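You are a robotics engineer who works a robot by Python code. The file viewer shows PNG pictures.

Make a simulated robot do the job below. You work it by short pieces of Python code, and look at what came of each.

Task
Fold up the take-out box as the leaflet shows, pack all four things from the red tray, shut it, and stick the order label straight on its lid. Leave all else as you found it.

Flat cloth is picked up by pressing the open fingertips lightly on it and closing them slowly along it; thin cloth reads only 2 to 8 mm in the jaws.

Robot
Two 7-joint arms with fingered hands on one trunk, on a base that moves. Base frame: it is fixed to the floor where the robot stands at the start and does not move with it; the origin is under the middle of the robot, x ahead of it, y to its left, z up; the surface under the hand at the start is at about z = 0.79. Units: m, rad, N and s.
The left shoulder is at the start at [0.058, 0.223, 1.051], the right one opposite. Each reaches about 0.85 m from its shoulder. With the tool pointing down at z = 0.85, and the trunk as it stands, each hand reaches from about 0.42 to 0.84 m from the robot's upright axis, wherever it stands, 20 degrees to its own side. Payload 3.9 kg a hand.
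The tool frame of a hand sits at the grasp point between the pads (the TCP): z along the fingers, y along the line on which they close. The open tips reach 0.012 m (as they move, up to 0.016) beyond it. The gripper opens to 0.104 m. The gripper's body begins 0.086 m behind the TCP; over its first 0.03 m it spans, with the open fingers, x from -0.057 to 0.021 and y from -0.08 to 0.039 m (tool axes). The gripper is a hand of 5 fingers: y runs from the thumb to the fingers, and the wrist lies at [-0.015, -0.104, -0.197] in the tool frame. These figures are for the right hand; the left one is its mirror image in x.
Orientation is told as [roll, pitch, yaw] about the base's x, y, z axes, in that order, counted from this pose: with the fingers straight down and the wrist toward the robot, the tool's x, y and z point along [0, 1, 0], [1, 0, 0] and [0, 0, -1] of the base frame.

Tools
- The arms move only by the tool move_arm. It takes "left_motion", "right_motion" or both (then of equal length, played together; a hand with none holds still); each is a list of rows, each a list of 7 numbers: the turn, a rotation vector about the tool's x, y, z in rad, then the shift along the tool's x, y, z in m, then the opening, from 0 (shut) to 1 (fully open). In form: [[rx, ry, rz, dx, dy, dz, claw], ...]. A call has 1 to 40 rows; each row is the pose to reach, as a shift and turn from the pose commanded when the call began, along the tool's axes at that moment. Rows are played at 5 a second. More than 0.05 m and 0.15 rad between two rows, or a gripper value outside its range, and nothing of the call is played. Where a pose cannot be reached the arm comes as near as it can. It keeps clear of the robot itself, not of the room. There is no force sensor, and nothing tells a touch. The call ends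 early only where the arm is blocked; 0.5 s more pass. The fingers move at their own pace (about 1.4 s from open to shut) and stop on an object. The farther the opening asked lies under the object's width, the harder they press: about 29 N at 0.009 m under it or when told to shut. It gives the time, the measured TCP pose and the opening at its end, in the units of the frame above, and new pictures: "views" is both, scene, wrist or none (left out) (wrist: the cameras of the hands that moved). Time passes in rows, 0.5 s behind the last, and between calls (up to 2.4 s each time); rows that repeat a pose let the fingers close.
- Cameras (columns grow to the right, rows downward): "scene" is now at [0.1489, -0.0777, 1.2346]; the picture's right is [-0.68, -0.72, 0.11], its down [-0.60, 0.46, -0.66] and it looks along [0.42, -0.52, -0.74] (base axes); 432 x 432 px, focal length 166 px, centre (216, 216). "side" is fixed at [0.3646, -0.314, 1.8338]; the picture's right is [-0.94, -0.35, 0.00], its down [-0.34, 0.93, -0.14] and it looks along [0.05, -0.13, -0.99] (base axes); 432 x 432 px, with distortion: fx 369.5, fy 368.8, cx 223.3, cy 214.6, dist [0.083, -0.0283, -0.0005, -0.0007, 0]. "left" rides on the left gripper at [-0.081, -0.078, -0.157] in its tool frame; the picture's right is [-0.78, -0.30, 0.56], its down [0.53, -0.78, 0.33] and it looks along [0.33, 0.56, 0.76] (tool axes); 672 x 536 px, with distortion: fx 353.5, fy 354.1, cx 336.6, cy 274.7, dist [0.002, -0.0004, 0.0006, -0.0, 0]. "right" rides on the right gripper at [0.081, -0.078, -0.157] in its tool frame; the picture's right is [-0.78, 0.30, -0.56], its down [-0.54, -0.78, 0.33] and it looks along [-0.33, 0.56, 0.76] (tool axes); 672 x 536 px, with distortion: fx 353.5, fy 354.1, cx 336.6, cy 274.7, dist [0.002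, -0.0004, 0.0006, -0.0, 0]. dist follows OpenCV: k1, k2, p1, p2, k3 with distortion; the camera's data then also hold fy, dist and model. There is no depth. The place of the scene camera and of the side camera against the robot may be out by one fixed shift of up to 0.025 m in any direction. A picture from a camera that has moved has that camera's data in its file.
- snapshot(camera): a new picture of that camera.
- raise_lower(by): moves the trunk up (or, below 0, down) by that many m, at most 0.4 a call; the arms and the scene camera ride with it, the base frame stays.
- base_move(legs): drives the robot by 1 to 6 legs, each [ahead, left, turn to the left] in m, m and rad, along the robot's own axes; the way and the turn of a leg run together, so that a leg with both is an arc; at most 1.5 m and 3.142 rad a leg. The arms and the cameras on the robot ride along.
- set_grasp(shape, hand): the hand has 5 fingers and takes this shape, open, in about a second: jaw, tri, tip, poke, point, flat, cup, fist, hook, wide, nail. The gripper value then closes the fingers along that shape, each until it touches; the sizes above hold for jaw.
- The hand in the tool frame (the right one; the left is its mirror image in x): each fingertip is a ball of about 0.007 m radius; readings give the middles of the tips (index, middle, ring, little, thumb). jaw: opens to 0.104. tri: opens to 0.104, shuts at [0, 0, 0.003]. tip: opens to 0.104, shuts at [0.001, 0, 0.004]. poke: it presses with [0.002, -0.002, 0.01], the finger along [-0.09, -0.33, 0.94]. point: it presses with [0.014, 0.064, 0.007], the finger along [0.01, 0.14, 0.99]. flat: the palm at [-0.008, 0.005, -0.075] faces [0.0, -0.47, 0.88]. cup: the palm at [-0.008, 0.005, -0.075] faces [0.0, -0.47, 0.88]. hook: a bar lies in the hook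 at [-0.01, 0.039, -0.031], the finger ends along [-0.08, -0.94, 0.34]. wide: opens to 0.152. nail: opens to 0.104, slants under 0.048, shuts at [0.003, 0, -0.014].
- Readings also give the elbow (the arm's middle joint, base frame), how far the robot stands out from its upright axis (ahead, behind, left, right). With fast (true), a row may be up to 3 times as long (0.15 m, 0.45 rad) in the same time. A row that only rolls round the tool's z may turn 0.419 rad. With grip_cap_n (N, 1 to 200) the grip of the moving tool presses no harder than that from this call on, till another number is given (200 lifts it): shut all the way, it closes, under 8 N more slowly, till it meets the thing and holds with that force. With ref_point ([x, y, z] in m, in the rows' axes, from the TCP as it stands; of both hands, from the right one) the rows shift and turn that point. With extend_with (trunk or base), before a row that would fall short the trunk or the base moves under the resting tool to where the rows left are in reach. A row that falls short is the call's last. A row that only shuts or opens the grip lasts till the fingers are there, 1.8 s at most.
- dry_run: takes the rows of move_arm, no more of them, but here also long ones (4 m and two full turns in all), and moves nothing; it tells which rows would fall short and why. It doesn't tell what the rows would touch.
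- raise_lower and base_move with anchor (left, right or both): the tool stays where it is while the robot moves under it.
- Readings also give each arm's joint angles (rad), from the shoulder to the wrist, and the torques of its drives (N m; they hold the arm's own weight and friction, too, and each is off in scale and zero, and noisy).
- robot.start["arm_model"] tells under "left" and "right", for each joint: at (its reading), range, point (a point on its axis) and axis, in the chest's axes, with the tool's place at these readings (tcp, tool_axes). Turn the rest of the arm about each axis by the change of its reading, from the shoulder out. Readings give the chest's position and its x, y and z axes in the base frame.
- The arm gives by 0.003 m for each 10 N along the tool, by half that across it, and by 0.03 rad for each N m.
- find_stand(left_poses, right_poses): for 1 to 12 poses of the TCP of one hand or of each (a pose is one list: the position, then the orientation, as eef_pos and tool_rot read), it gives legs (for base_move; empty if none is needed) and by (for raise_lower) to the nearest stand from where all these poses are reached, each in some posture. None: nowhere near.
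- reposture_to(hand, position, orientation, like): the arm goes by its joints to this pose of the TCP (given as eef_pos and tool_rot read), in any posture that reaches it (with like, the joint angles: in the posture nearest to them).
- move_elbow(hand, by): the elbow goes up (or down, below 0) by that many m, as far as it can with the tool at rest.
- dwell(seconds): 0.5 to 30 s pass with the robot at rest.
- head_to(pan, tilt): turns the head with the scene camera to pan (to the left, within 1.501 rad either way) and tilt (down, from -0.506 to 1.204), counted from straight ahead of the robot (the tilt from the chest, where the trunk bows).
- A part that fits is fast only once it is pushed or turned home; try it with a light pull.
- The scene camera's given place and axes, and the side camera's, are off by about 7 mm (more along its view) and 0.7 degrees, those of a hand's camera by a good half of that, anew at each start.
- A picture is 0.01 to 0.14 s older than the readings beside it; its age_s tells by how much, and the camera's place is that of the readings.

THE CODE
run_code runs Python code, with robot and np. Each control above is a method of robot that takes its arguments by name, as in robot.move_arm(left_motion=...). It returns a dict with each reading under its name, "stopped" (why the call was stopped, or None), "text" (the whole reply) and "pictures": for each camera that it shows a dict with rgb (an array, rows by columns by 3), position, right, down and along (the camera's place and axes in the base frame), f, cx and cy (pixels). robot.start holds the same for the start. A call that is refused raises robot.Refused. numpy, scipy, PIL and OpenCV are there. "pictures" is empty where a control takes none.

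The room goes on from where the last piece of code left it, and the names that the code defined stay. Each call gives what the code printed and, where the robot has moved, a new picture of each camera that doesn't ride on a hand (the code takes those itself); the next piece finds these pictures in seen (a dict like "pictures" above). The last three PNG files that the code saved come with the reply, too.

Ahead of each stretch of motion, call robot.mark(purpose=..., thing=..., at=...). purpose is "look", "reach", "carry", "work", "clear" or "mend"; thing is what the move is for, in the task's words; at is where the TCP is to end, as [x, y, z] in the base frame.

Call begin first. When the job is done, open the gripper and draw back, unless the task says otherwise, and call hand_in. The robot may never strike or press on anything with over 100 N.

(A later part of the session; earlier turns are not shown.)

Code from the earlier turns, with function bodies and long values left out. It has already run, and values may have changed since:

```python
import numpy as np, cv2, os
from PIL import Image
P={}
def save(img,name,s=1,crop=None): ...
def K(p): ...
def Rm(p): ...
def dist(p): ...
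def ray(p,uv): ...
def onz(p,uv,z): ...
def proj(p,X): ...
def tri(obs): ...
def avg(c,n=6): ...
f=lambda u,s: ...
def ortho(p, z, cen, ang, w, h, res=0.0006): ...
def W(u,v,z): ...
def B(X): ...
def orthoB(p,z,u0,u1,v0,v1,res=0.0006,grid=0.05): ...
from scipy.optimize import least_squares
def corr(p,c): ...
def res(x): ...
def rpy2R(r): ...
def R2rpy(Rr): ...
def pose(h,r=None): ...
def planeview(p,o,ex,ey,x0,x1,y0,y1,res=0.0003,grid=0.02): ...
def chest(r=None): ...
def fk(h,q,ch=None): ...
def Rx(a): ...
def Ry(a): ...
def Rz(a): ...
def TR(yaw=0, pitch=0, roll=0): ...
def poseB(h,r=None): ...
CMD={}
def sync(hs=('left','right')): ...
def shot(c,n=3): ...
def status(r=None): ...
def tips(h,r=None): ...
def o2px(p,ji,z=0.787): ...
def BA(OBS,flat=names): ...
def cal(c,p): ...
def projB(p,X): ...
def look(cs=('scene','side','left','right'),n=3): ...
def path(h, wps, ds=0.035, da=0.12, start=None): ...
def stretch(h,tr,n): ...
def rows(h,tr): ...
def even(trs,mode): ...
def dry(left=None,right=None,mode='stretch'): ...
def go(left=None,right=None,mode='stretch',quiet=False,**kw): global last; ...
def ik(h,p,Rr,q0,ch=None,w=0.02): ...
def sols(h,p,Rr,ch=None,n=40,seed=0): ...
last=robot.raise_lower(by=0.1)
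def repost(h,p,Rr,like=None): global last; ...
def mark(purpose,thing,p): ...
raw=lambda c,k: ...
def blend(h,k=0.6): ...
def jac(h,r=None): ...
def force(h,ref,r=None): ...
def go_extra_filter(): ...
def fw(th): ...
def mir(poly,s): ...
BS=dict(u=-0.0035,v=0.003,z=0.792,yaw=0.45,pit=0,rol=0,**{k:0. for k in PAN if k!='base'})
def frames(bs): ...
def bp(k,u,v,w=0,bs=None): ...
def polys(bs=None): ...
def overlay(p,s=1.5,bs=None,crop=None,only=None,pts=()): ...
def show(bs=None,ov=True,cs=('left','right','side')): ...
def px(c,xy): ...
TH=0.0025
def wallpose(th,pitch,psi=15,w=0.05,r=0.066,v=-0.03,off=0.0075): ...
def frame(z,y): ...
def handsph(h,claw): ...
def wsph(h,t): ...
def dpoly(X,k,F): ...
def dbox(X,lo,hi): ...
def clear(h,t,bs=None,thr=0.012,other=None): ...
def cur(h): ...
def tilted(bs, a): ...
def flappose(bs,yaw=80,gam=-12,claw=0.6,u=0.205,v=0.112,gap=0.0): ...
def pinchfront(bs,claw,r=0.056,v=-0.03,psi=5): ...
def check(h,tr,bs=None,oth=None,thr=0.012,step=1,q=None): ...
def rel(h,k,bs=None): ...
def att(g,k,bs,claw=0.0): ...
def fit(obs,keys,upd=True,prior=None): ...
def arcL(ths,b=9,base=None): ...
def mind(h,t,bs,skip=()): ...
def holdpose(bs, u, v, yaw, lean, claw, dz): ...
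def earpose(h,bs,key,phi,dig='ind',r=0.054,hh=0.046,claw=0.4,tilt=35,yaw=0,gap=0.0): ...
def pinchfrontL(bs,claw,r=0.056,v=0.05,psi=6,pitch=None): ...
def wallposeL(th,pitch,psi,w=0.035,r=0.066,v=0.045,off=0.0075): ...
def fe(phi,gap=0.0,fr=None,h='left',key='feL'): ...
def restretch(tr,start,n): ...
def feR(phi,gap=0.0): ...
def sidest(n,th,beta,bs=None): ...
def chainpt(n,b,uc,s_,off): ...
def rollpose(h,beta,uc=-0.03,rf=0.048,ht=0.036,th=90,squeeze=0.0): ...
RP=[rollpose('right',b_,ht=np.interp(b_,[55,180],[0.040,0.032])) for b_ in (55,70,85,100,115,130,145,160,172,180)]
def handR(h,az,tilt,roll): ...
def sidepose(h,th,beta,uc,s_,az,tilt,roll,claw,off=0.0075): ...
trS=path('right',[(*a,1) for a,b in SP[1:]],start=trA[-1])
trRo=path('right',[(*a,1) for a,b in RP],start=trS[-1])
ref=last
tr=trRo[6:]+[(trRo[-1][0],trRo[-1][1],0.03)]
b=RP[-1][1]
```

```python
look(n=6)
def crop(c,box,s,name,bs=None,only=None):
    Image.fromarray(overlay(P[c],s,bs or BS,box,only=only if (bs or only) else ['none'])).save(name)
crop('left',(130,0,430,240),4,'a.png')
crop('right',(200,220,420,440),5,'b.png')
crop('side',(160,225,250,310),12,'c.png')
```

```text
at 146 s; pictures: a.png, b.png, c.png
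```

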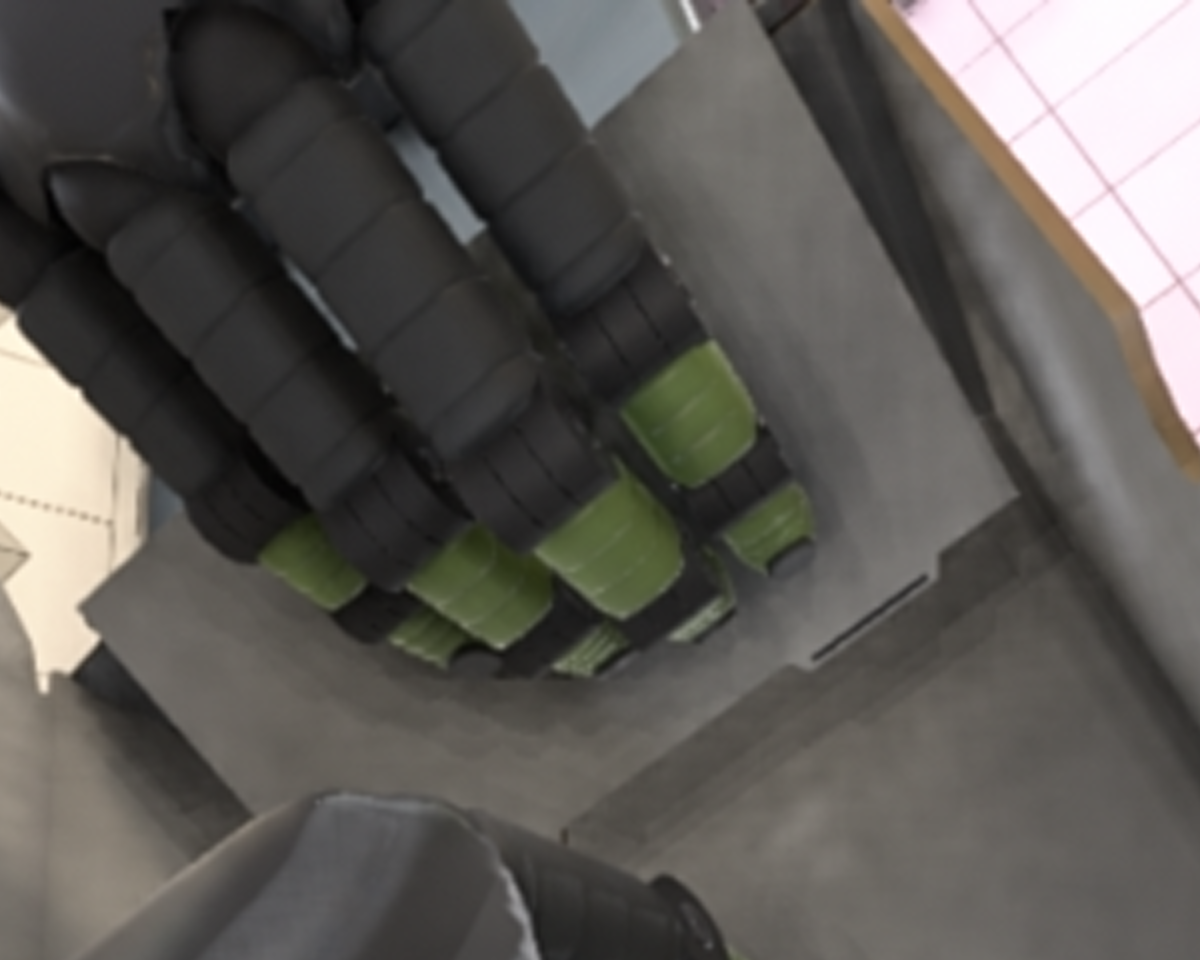

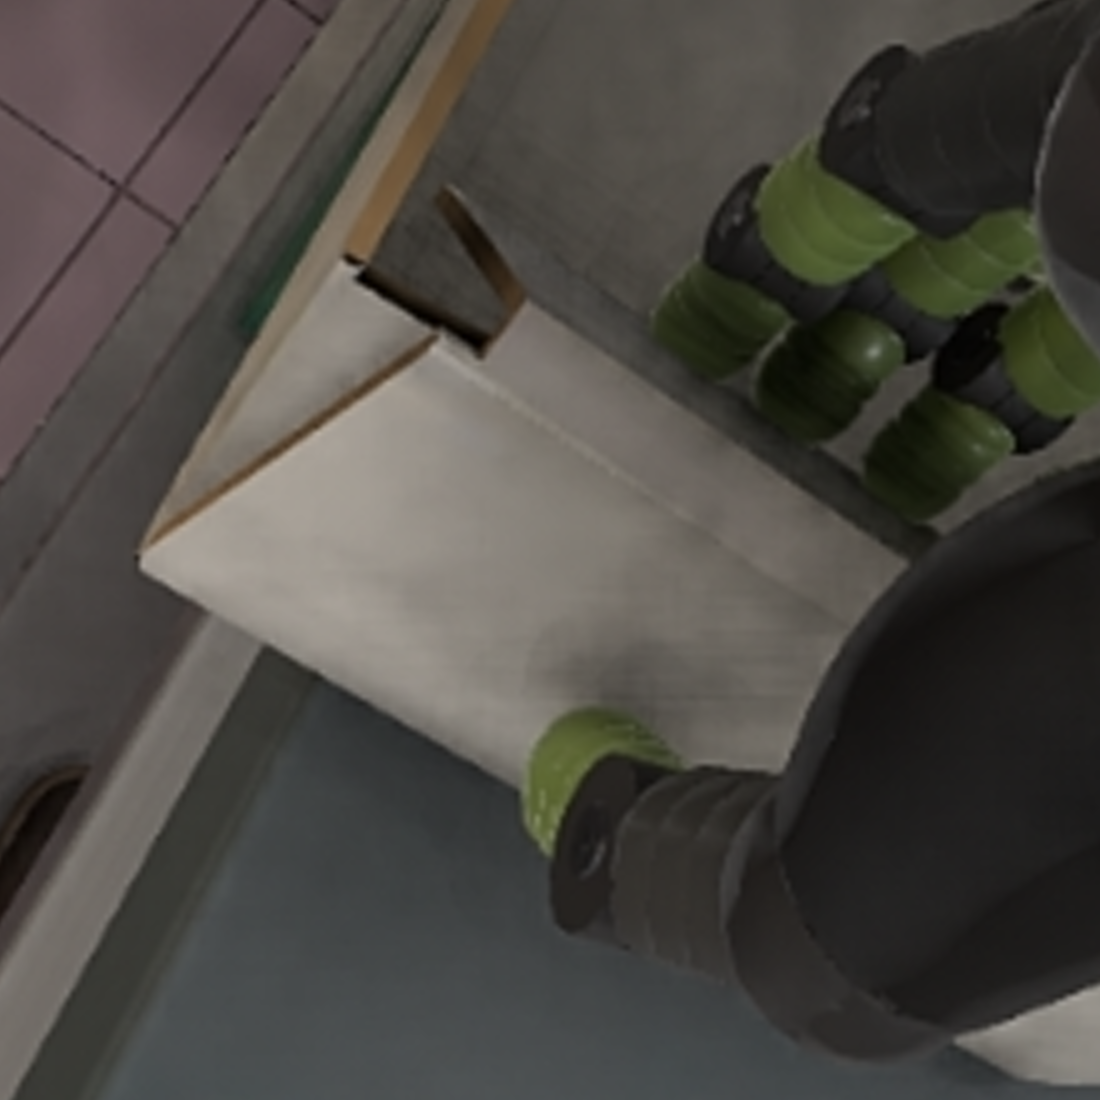

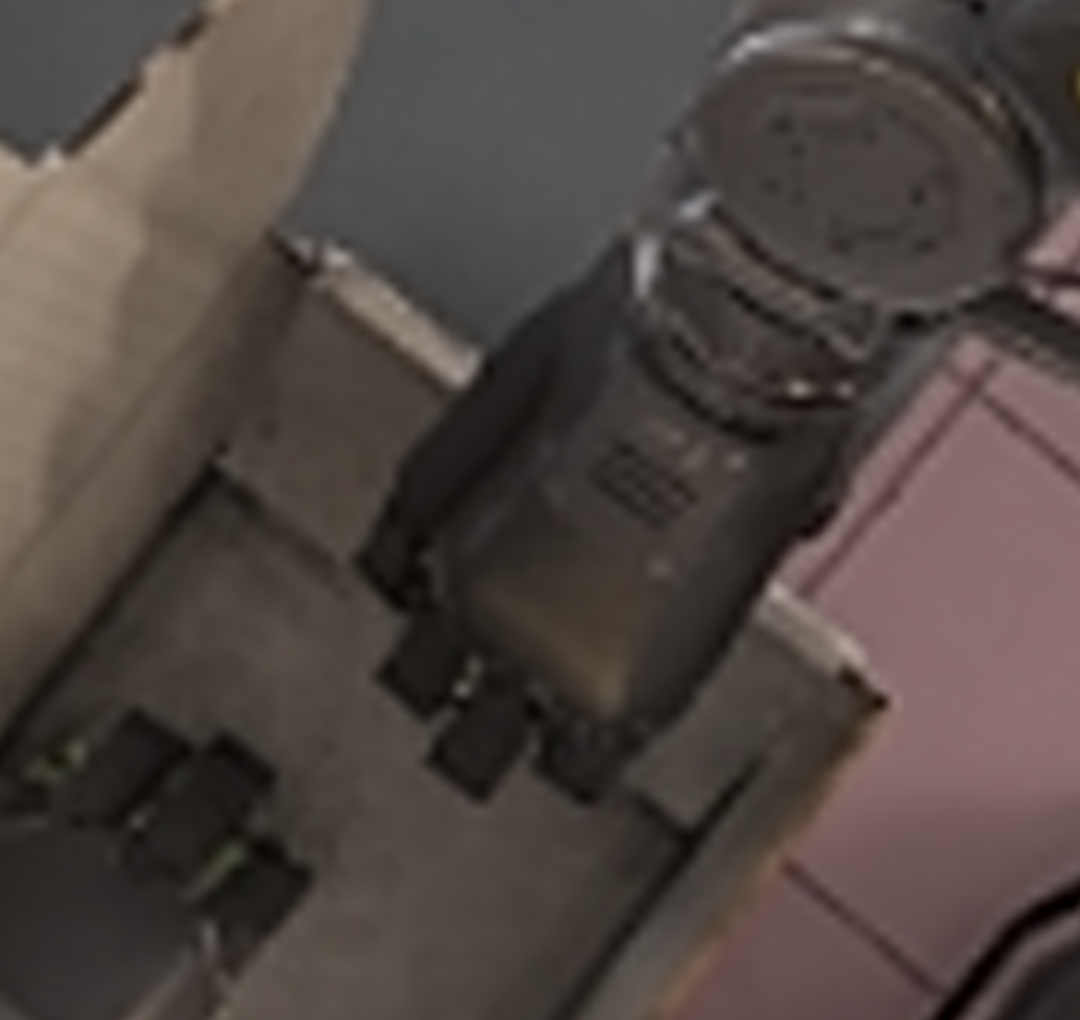

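```python
def fit2(obs,keys,bs0,prior=None):
    def res(x):
        bs=dict(bs0,**dict(zip(keys,x))); F=frames(bs)
        r=[projB(P[c],F[k][0]@np.array(X)+F[k][1])[0]-np.array(xy) for c,k,X,xy in obs]
        if prior: r.append([(bs[k]-m)/s for k,(m,s) in prior.items()])
        return np.concatenate(r)
    s=least_squares(res,[bs0[k] for k in keys],x_scale=[0.001 if k in 'uvz' else 1 for k in keys])
    print({k:float(round(x,4 if k in 'uvz' else 1)) for k,x in zip(keys,s.x)},'res',np.round(s.fun,1))
    return dict(bs0,**{k:float(x) for k,x in zip(keys,s.x)})
cp=lambda box,s,xy:(np.array(xy,float)+0.5)/s-0.5+box[:2]
bl=(130,0); br=(200,220)
obs=[('right','soR',(-0.0753,-0.1965,-TH),cp(br,5,(440,345))),
('right','soR',(-0.0753,-0.1165,-TH),cp(br,5,(142,560))),
('right','spR',(-0.0715,-0.1965,-TH),cp(br,5,(485,358))),
('right','spR',(-0.0715,-0.2025,-TH),cp(br,5,(527,297))),
('right','inR',(-0.0684,-0.2785,-TH),cp(br,5,(452,185))),
('right','front',(-0.1515,-0.1153,0),cp(br,5,(368,260))),
('left','inR',(-0.0684,-0.2785,-TH),cp(bl,4,(1018,495))),
('left','inR',(0.0715,-0.2025,-TH),cp(bl,4,(80,607))),
('left','back',(0.1522,-0.1153,0),cp(bl,4,(50,675))),
('left','front',(-0.1515,0.0095,0),px('left',(647,168))),
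('left','base',(0.054,0.1095,0),px('left',(470,757))),
('left','base',(0.024,0.1095,0),px('left',(548,728))),
('left','base',(-0.074,-0.1165,0),px('left',(565,155))),
]
b=fit2(obs,['u','v','yaw','front','back','soR','spR','inR'],sidest('R',90,144))
crop('left',(130,0,430,240),4,'a.png',b)
crop('right',(200,220,420,440),5,'b.png',b)
Image.fromarray(overlay(P['side'],4,b,(20,140,300,420))).save('c.png')
```

```text
{'u': -0.0783, 'v': 0.0367, 'yaw': 2.9, 'front': 82.8, 'back': 81.5, 'soR': 87.8, 'spR': 85.0, 'inR': 58.9} res [-1.1  1.7 -1.6 -2.3  1.1 -0.8 -1.3 -0.1 -2.  -1.5  0.6 -0.9 -0.7  0.4 -3.5  2.2 -2.4 -1.8 -3.5 -5.9 -0.8  2.5 -1.7  2.6  1.4 -2. ]
at 146 s; pictures: a.png, b.png, c.png
```

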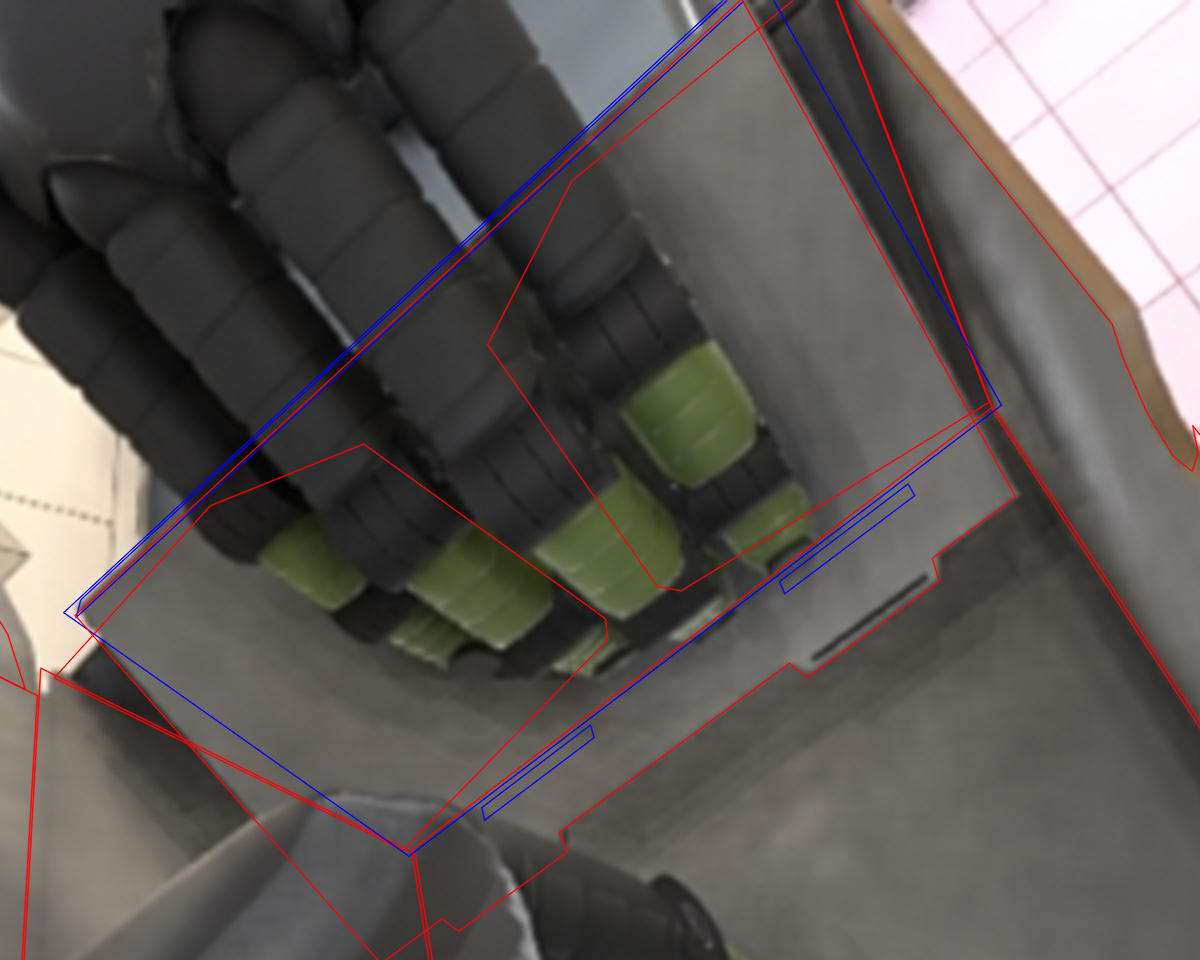

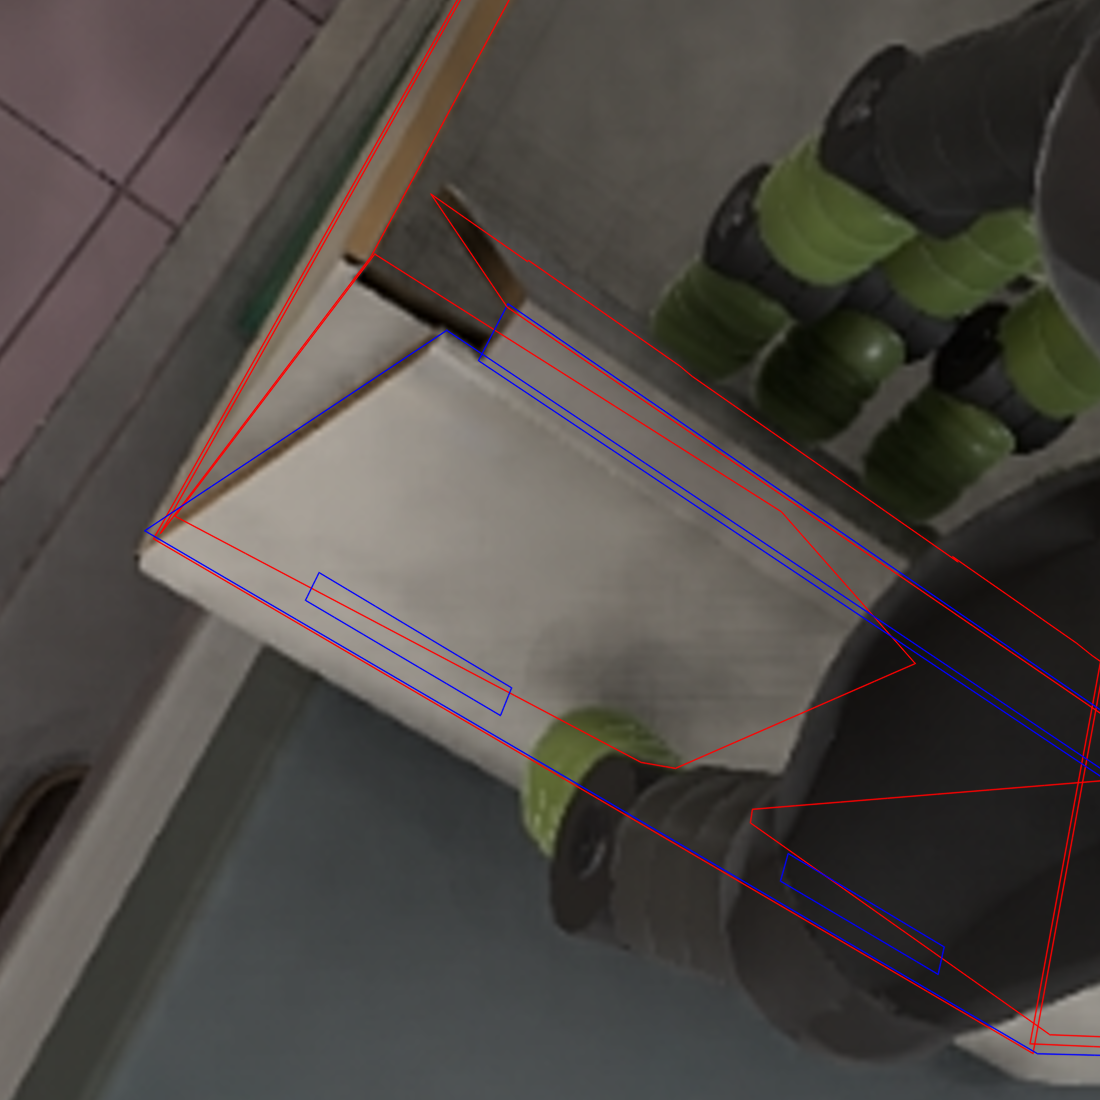

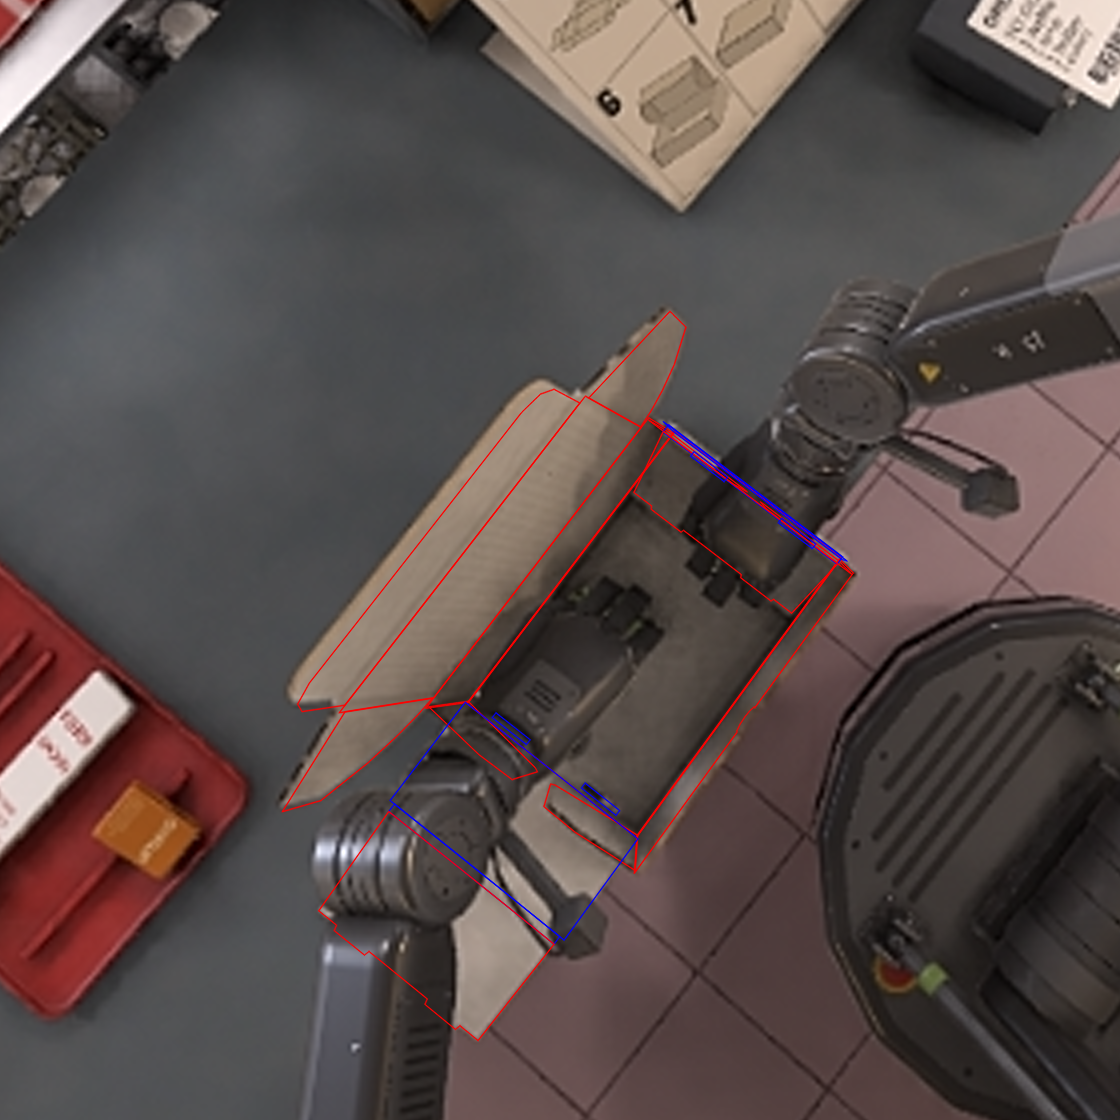

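```python
r=robot.snapshot(camera='right'); print(r.keys()); print(r['text'][:1500])
print(last['text'])
print([j['range'] for j in robot.start['arm_model']['right']['joints']] if 'joints' in robot.start['arm_model']['right'] else robot.start['arm_model']['right'])
```

```text
dict_keys(['stopped', 'text', 'taken', 'pictures'])
taken
time: 135.1
left_eef_pos: [0.4506, -0.1509, 0.8043]
left_tool_rot: [-0.056, -0.011, -1.842]
left_width: 0.0568
left_shape: jaw
left_fingertips: [[-0.0067, 0.0351, 0.0033], [0.0116, 0.036, 0.0029], [0.0278, 0.0364, 0.001], [0.0415, 0.0349, -0.0101], [0.0009, -0.0362, 0.003]]
left_joint angles: [1.299, 0.581, -1.559, 1.463, 1.822, -0.902, -0.801]
left_joint torques: [10.4, 0.75, 2.03, 1.37, -0.57, -0.44, -0.18]
left_elbow: [0.3908, 0.2178, 1.0622]
right_eef_pos: [0.3725, -0.2847, 0.836]
right_tool_rot: [-0.003, -0.025, 1.301]
right_width: 0.0481
right_shape: jaw
right_fingertips: [[0.0063, 0.0373, 0.0047], [-0.0108, 0.0378, 0.0042], [-0.027, 0.0332, -0.0002], [-0.0414, 0.0318, -0.0119], [-0.0007, -0.0209, 0.002]]
right_joint angles: [1.902, 0.532, -2.412, 1.637, -0.382, 0.543, 1.67]
right_joint torques: [10.08, 2.0, -2.41, -1.89, -1.89, 0.1, -0.15]
right_elbow: [0.1488, -0.5085, 1.2201]
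right joints allow a turn about the tool's z of: [0.349, -5.585]
trunk travel left (down, up): [-0.275, 0.116]
robot x, y, heading: [-0.015, -0.0458, -0.335]
stands out: [0.548, 0.384, 0.455, 0.456]
chest position: [-0.0296, -0.0407, 1.1561]
chest axes: [[0.9417, -0.3323, -0.053], [0.3327, 0.943, -0.0013], [0.0504, -0.0164, 0.9986]]
head pan, tilt: [0.0, 0.649]
{'at': [1.06675, 2.33298, -0.37525, 2.19021, 2.19039, -1.15157, 0.23579], 'range': [[-1.15192, 2.96706], [-0.40143, 2.56563], [-2.56563, 2.56563], [0.03491, 2.51327], [-2.86234, 2.86234], [-2.00713, 2.00713], [-3.00197, 3.00197]], 'point': [[0.0393, -0.1516, 0.0008], [0.0393, -0.2211, 0.001], [-0.0201, -0.2921, 0.0338], [-0.1453, -0.4628, 0.1243], [-0.0596, -0.4568, 0.1731], [0.1267, -0.4127, 0.2483], [0.1667, -0.4128, 0.2105]], 'axis': [[-0.0003, -1.0, 0.0019], [-0.4825, -0.0015, -0.8759], [-0.605, -0.7225, 0.3345], [-0.4124, 0.6438, 0.6446], [0.9058, 0.2143, 0.3655], [0.1603, -0.9719, 0.1724], [0.7269, -0.0019, -0.6867]], 'slides': [False, False, False, False, False, False, False], 'tcp': [0.2627, -0.3982, 0.0712], 'tool_axes': [[0.0001, 1.0, -0.0026], [0.9859, 0.0003, 0.1673], [0.1673, -0.0026, -0.9859]]}
at 148 s; pictures: none, as the robot has not moved
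```

```python
def plv(p,o,ex,ey,xr,yr,res):
    xs=np.arange(xr[0],xr[1],res); ys=np.arange(yr[1],yr[0],-res)
    X=np.array(o)+xs[None,:,None]*np.array(ex)+ys[:,None,None]*np.array(ey)
    uv=projB(p,X.reshape(-1,3)).reshape(len(ys),len(xs),2).astype(np.float32)
    return cv2.remap(p['rgb'],uv[...,0],uv[...,1],cv2.INTER_CUBIC)
Rp,tp=frames(b)['base']
im=plv(P['right'],tp+Rp@np.array([-0.0715,-0.1165,0]),Rp[:,1],Rp[:,2],(-0.02,0.06),(0.0,0.1),0.0001)
im=np.clip(im.astype(float)*1.5,0,255).astype(np.uint8).copy()
for k in range(0,800,100): cv2.line(im,(k,0),(k,1000),(0,255,255),1)
for k in range(0,1000,100): cv2.line(im,(0,k),(800,k),(0,255,255),1)
Image.fromarray(im).save('a.png')
im=P['right']['rgb'][245:305,260:330]
Image.fromarray(np.clip(cv2.resize(im,None,fx=15,fy=15,interpolation=cv2.INTER_CUBIC)*1.5,0,255).astype(np.uint8)).save('b.png')
im=P['left']['rgb'][130:215,125:225]
Image.fromarray(np.clip(cv2.resize(im,None,fx=11,fy=11,interpolation=cv2.INTER_CUBIC)*1.8,0,255).astype(np.uint8)).save('c.png')
print(B(P['right']['position']),B(P['left']['position']))
```

```text
[-0.17837862 -0.16482303  0.99596548] [-0.14936696  0.15271733  0.96283499]
at 148 s; pictures: a.png, b.png, c.png
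```

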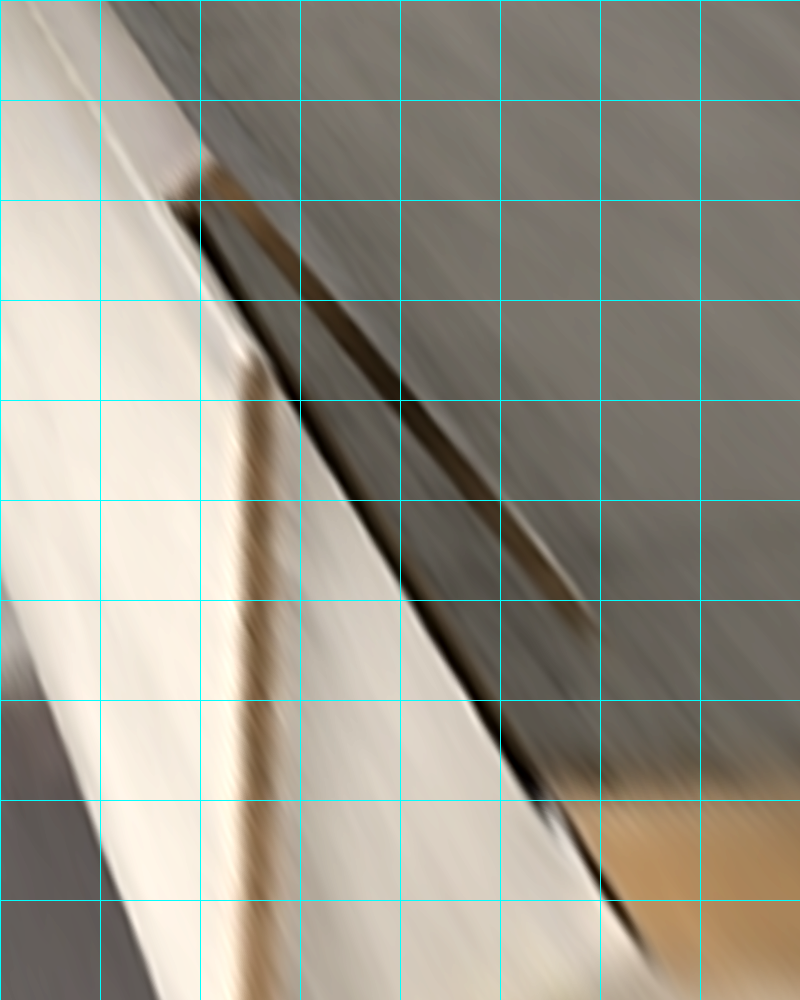

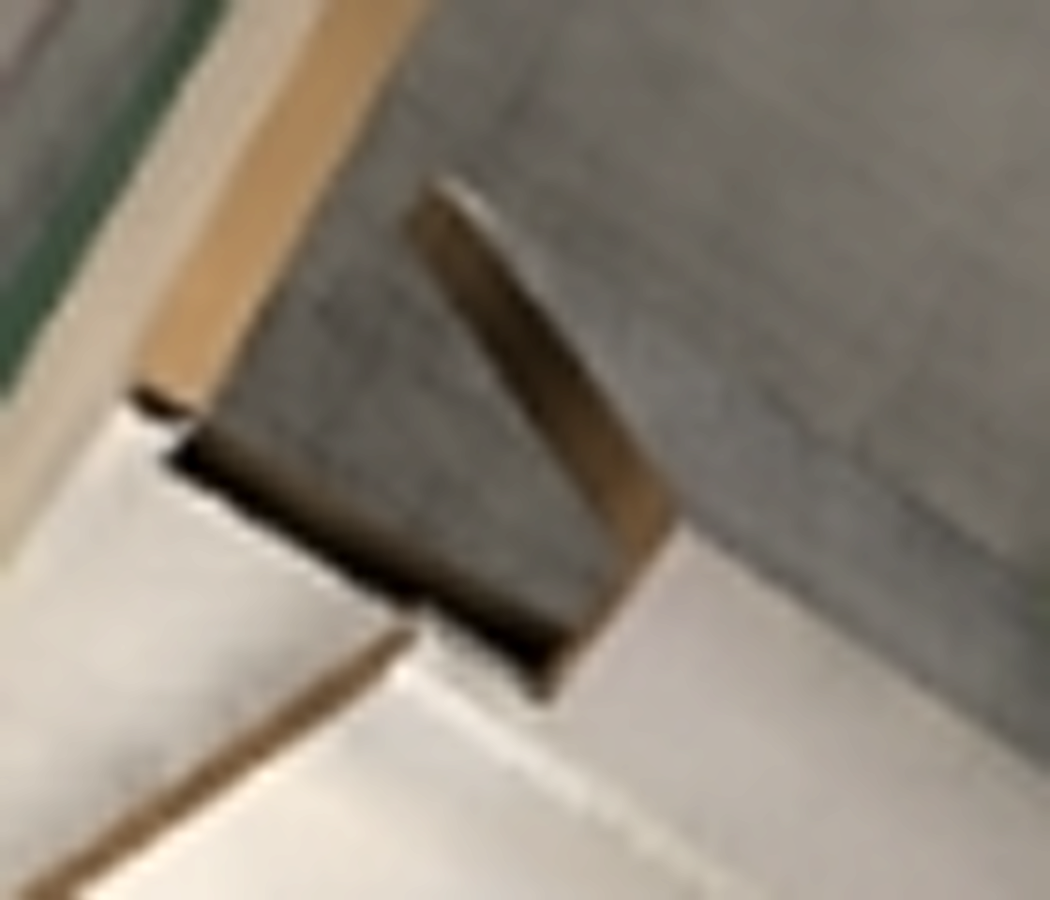

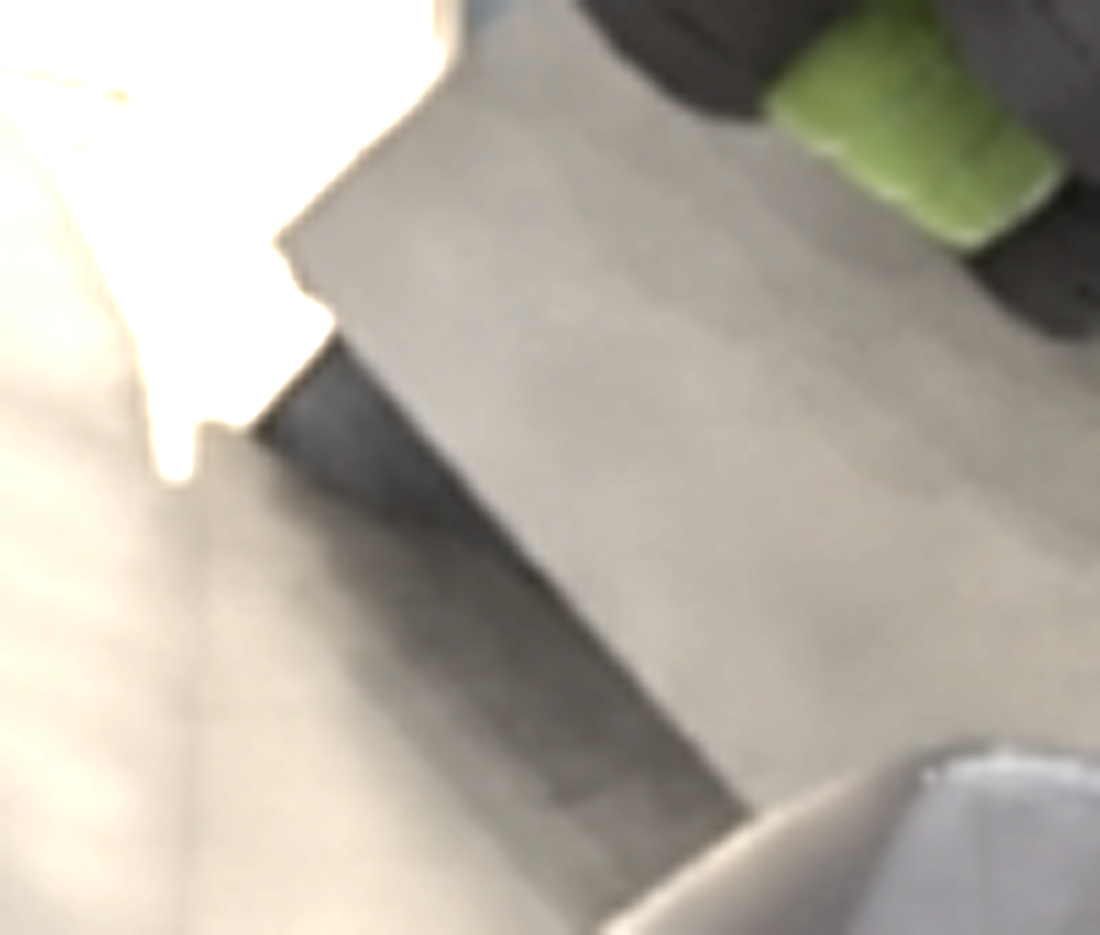

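```python
BS.update(u=-0.0788,v=0.0358,yaw=3.2,front=82.5,back=80.5,soR=89,spR=45,inR=96,beR=90,feR=90)
def sidest2(n,th,sp,inn,bs=None):
    b=dict(bs or BS); b['so'+n]=th; b['sp'+n]=sp; b['in'+n]=inn; return b
def downroll(h,b,rf,uc=-0.03,squeeze=0.0):
    n='L' if h=='left' else 'R'; sg=1 if n=='L' else -1
    Fi=chainpt(n,b,uc,0.086+rf,0.007); Tb=chainpt(n,b,uc,Fi[2]-b['z'],0.0075); Tb[2]=Fi[2]
    y=Fi-Tb; d=np.linalg.norm(y); y/=d; x=Rz(b['yaw'])@np.array([sg,0,0.]); x-=y*(x@y); x/=np.linalg.norm(x); Rr=np.array([x,y,np.cross(x,y)]).T
    return ((Fi+Tb)/2-0.0033*Rr[:,2],Rr,float(np.clip((d-0.015-squeeze)/0.104,0,1)))
b1=sidest2('R',90,45,82)
pR=downroll('right',b1,0.055); print(pR[0],pR[2])
def eartop(bs,s,dz):
    # thumb on the front-left ear's top edge, index on the back-left ear's
    e=lambda k,sg: bp(k,sg*np.interp(s,[0.1153,0.16],[0.15,0.1468]),s,-TH/2,bs)
    A,C=e('feL',-1),e('beL',1); A=A+[0,0,0.007+dz]; C=C+[0,0,0.007+dz]
    d=C-A; L=np.linalg.norm(d); sp=np.sqrt(L*L-0.0076**2)
    yaw=np.degrees(np.arctan2(d[1],d[0])+np.arctan2(0.0076,sp))
    Rr=TR(yaw); 
    return ((A+C)/2-Rr@np.array([-0.0029,0,0.0031]),Rr,float((sp-0.015)/0.104))
pT=eartop(b1,0.146,0.012); print(pT[0],pT[2],pT[1])
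p0=CMD['left']
trL=path('left',[(p0[0],None,None,2),(p0[0]+[0,0,0.03],None,None),(p0[0]+[-0.002,0.012,0.075],TR(-70),0.6),(np.r_[pT[0][:2]*0.5+p0[0][:2]*0.5,0.905],TR(-35),0.75),(pT[0]+[0,0,0.004],TR(-8),pT[2]),pT])
pa,Ra=poseB('right',last)
trR=path('right',[(pa+[0,0,0.001],pR[1],0.42,1),(pR[0],pR[1],pR[2],2)])
check('left',trL,b1,pR,0.012); check('right',trR,b1,None,0.008)
dry(trL,trR,'pad');
```

```text
[-0.10348043 -0.0601854   0.85363053] 0.4623454706547003
[-0.08439733  0.15628823  0.89171302] 0.8900191067097061 [[-0.12101948  0.99265013  0.        ]
 [ 0.99265013  0.12101948  0.        ]
 [ 0.          0.         -1.        ]]
  0 [-0.075  0.079  0.798]  base:midT -7,indT -5,thT -5,ringT -4; table:midT -4,indT -2,thT -2,ringT -1
  1 [-0.075  0.079  0.798]  base:midT -7,indT -5,thT -5,ringT -4; table:midT -4,indT -2,thT -2,ringT -1
  18 [-0.084  0.156  0.892]  beL:indT 11
  q end [ 1.41  0.73 -1.54  2.09  0.73 -1.5   1.51]
  0 [-0.103 -0.074  0.837]  inR:ind2 -8,indT -8,mid2 -8,midT -8
  1 [-0.103 -0.067  0.845]  soR:th2 7,thT 7; inR:ringT -7,indT -5,midT -5,ind2 2
  2 [-0.103 -0.06   0.854]  feR:thT 3,th2 4; soR:th2 1,thT 1; spR:th2 2,thT 2; inR:midT -1,indT 0,ringT 2,th2 8
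  q end [ 1.96  0.49 -2.43  1.66 -0.37  0.53  1.74]
19 rows: every row is in reach
left fingertips at the last pose, as now bent (base frame): [[0.498, -0.087, 0.887], [0.503, -0.071, 0.888], [0.508, -0.054, 0.89], [0.509, -0.04, 0.901], [0.431, -0.065, 0.888]]
right fingertips at the last pose, as now bent (base frame): [[0.381, -0.234, 0.85], [0.398, -0.238, 0.85], [0.412, -0.246, 0.854], [0.426, -0.252, 0.866], [0.371, -0.291, 0.852]]
at 150 s; pictures: scene, side
```

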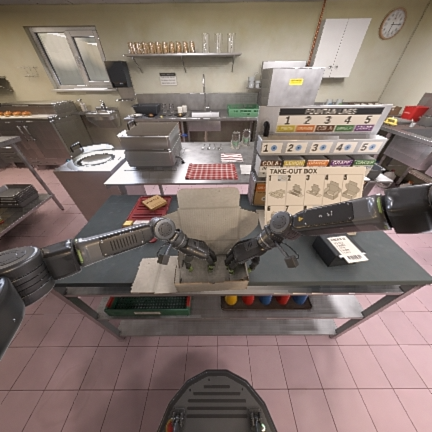

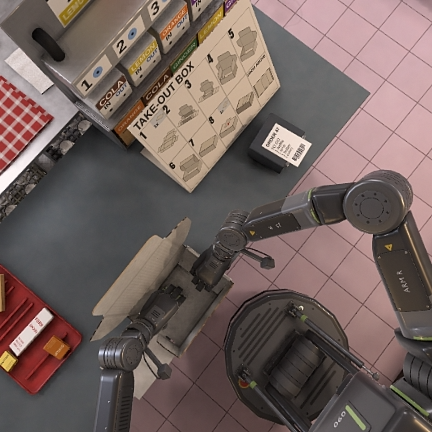

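```python
mark('mend','take-out box front and back walls',pT[0])
go(trL,trR,'pad')
print(np.round(tips('left'),4)); print(np.round(tips('right'),4))
look(); show(b1)
```

```text
t 155.4 stopped None
left pos [-0.0858  0.1566  0.8909] err [-1.4  0.4 -0.8] rot err [-0.3 -0.3  0.2] w 0.093 elbow [-0.27  0.45  1.11] 
    q [1.447, 0.749, -1.59, 2.114, 0.733, -1.477, 1.545] tau [13.83, 0.46, 6.31, 2.0, -1.0, -0.07, -0.11]
right pos [-0.1042 -0.0596  0.8536] err [-0.7  0.6 -0. ] rot err [-0.1  0.1  0. ] w 0.0476 elbow [-0.24 -0.35  1.24] 
    q [1.953, 0.503, -2.395, 1.679, -0.461, 0.525, 1.82] tau [16.63, 0.01, 4.29, -0.9, 0.25, 0.0, -0.03]
[[-0.0327  0.1573  0.8871]
 [-0.0346  0.174   0.8872]
 [-0.0366  0.1912  0.8905]
 [-0.0384  0.2063  0.9074]
 [-0.1398  0.1515  0.8882]]
[[-0.1123 -0.0288  0.8496]
 [-0.0951 -0.0277  0.8495]
 [-0.0784 -0.027   0.8538]
 [-0.065  -0.0243  0.8656]
 [-0.1021 -0.0916  0.8501]]
at 156 s; pictures: scene, side, a.png, b.png, c.png
```

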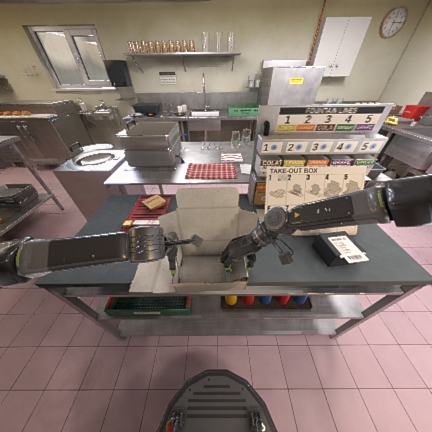

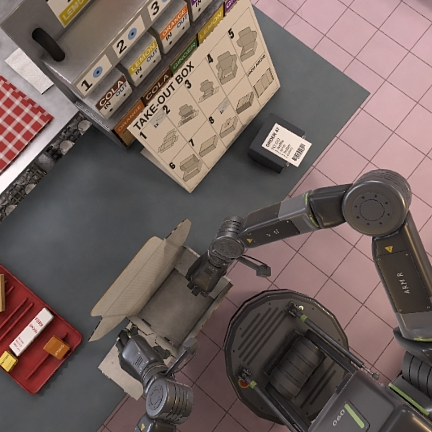

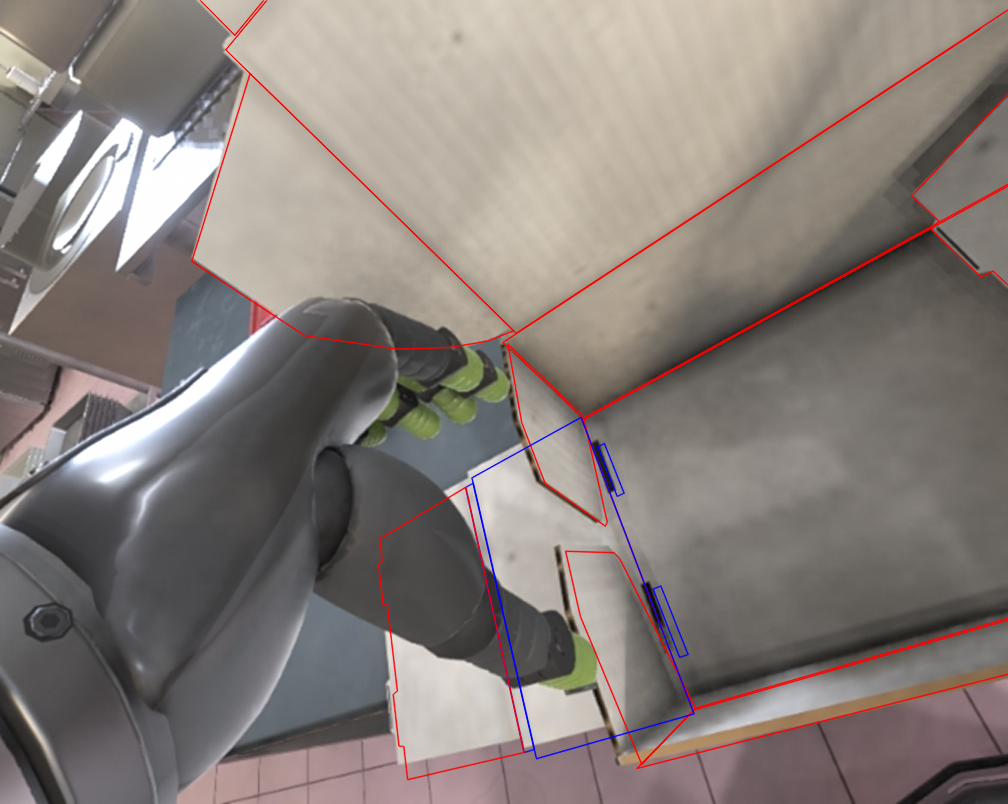

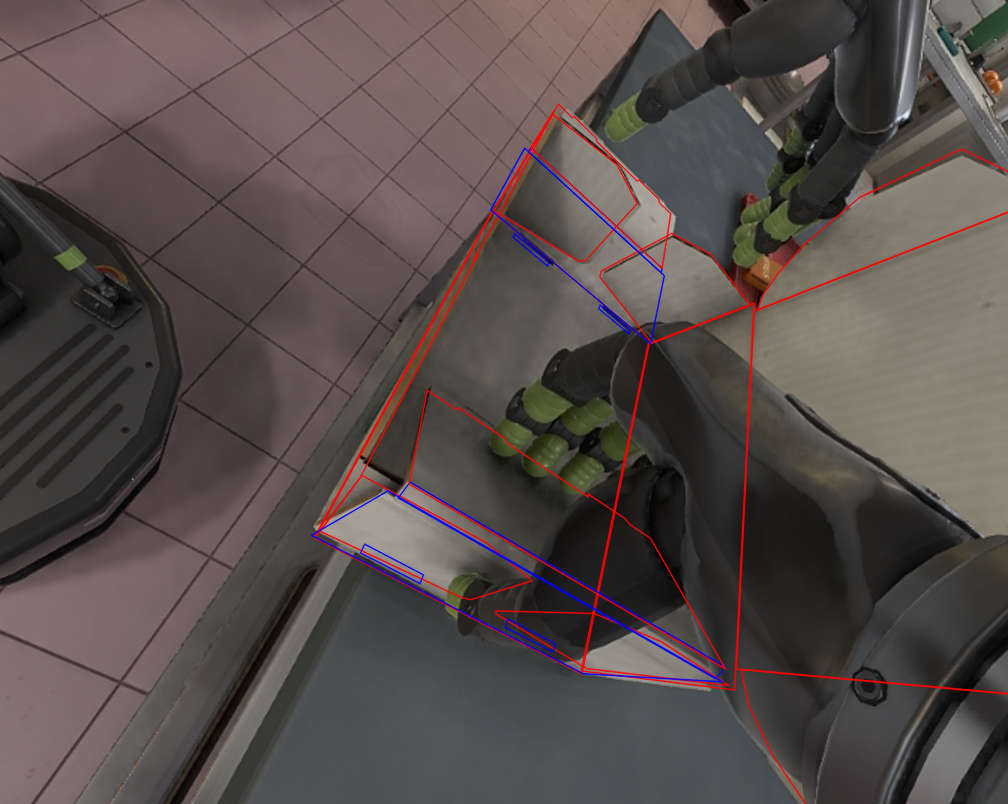

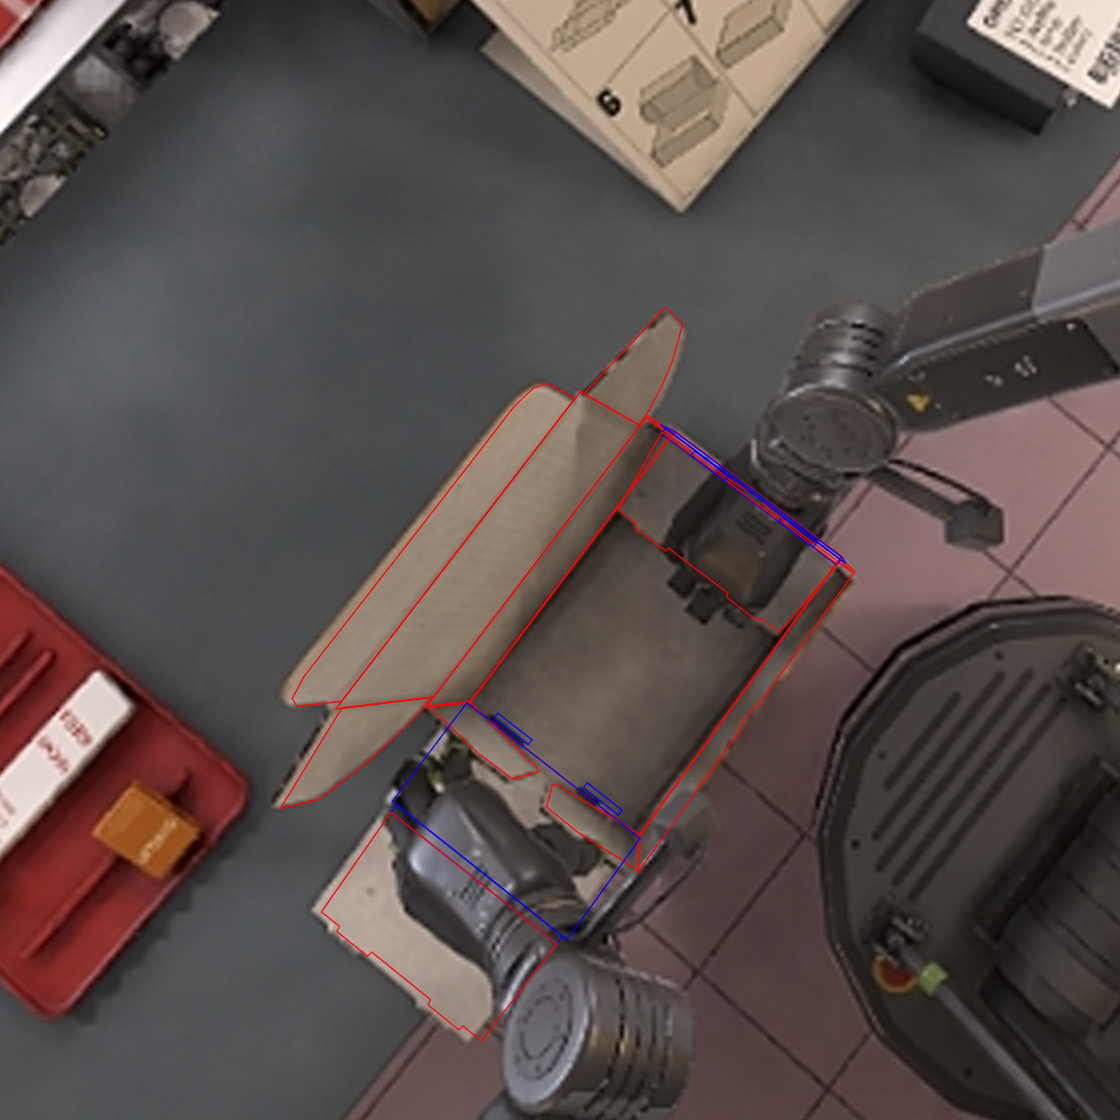

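```python
crop('left',(290,210,470,530),3.5,'a.png')
crop('right',(320,50,520,240),5.5,'b.png')
```

```text
at 156 s; pictures: a.png, b.png
```

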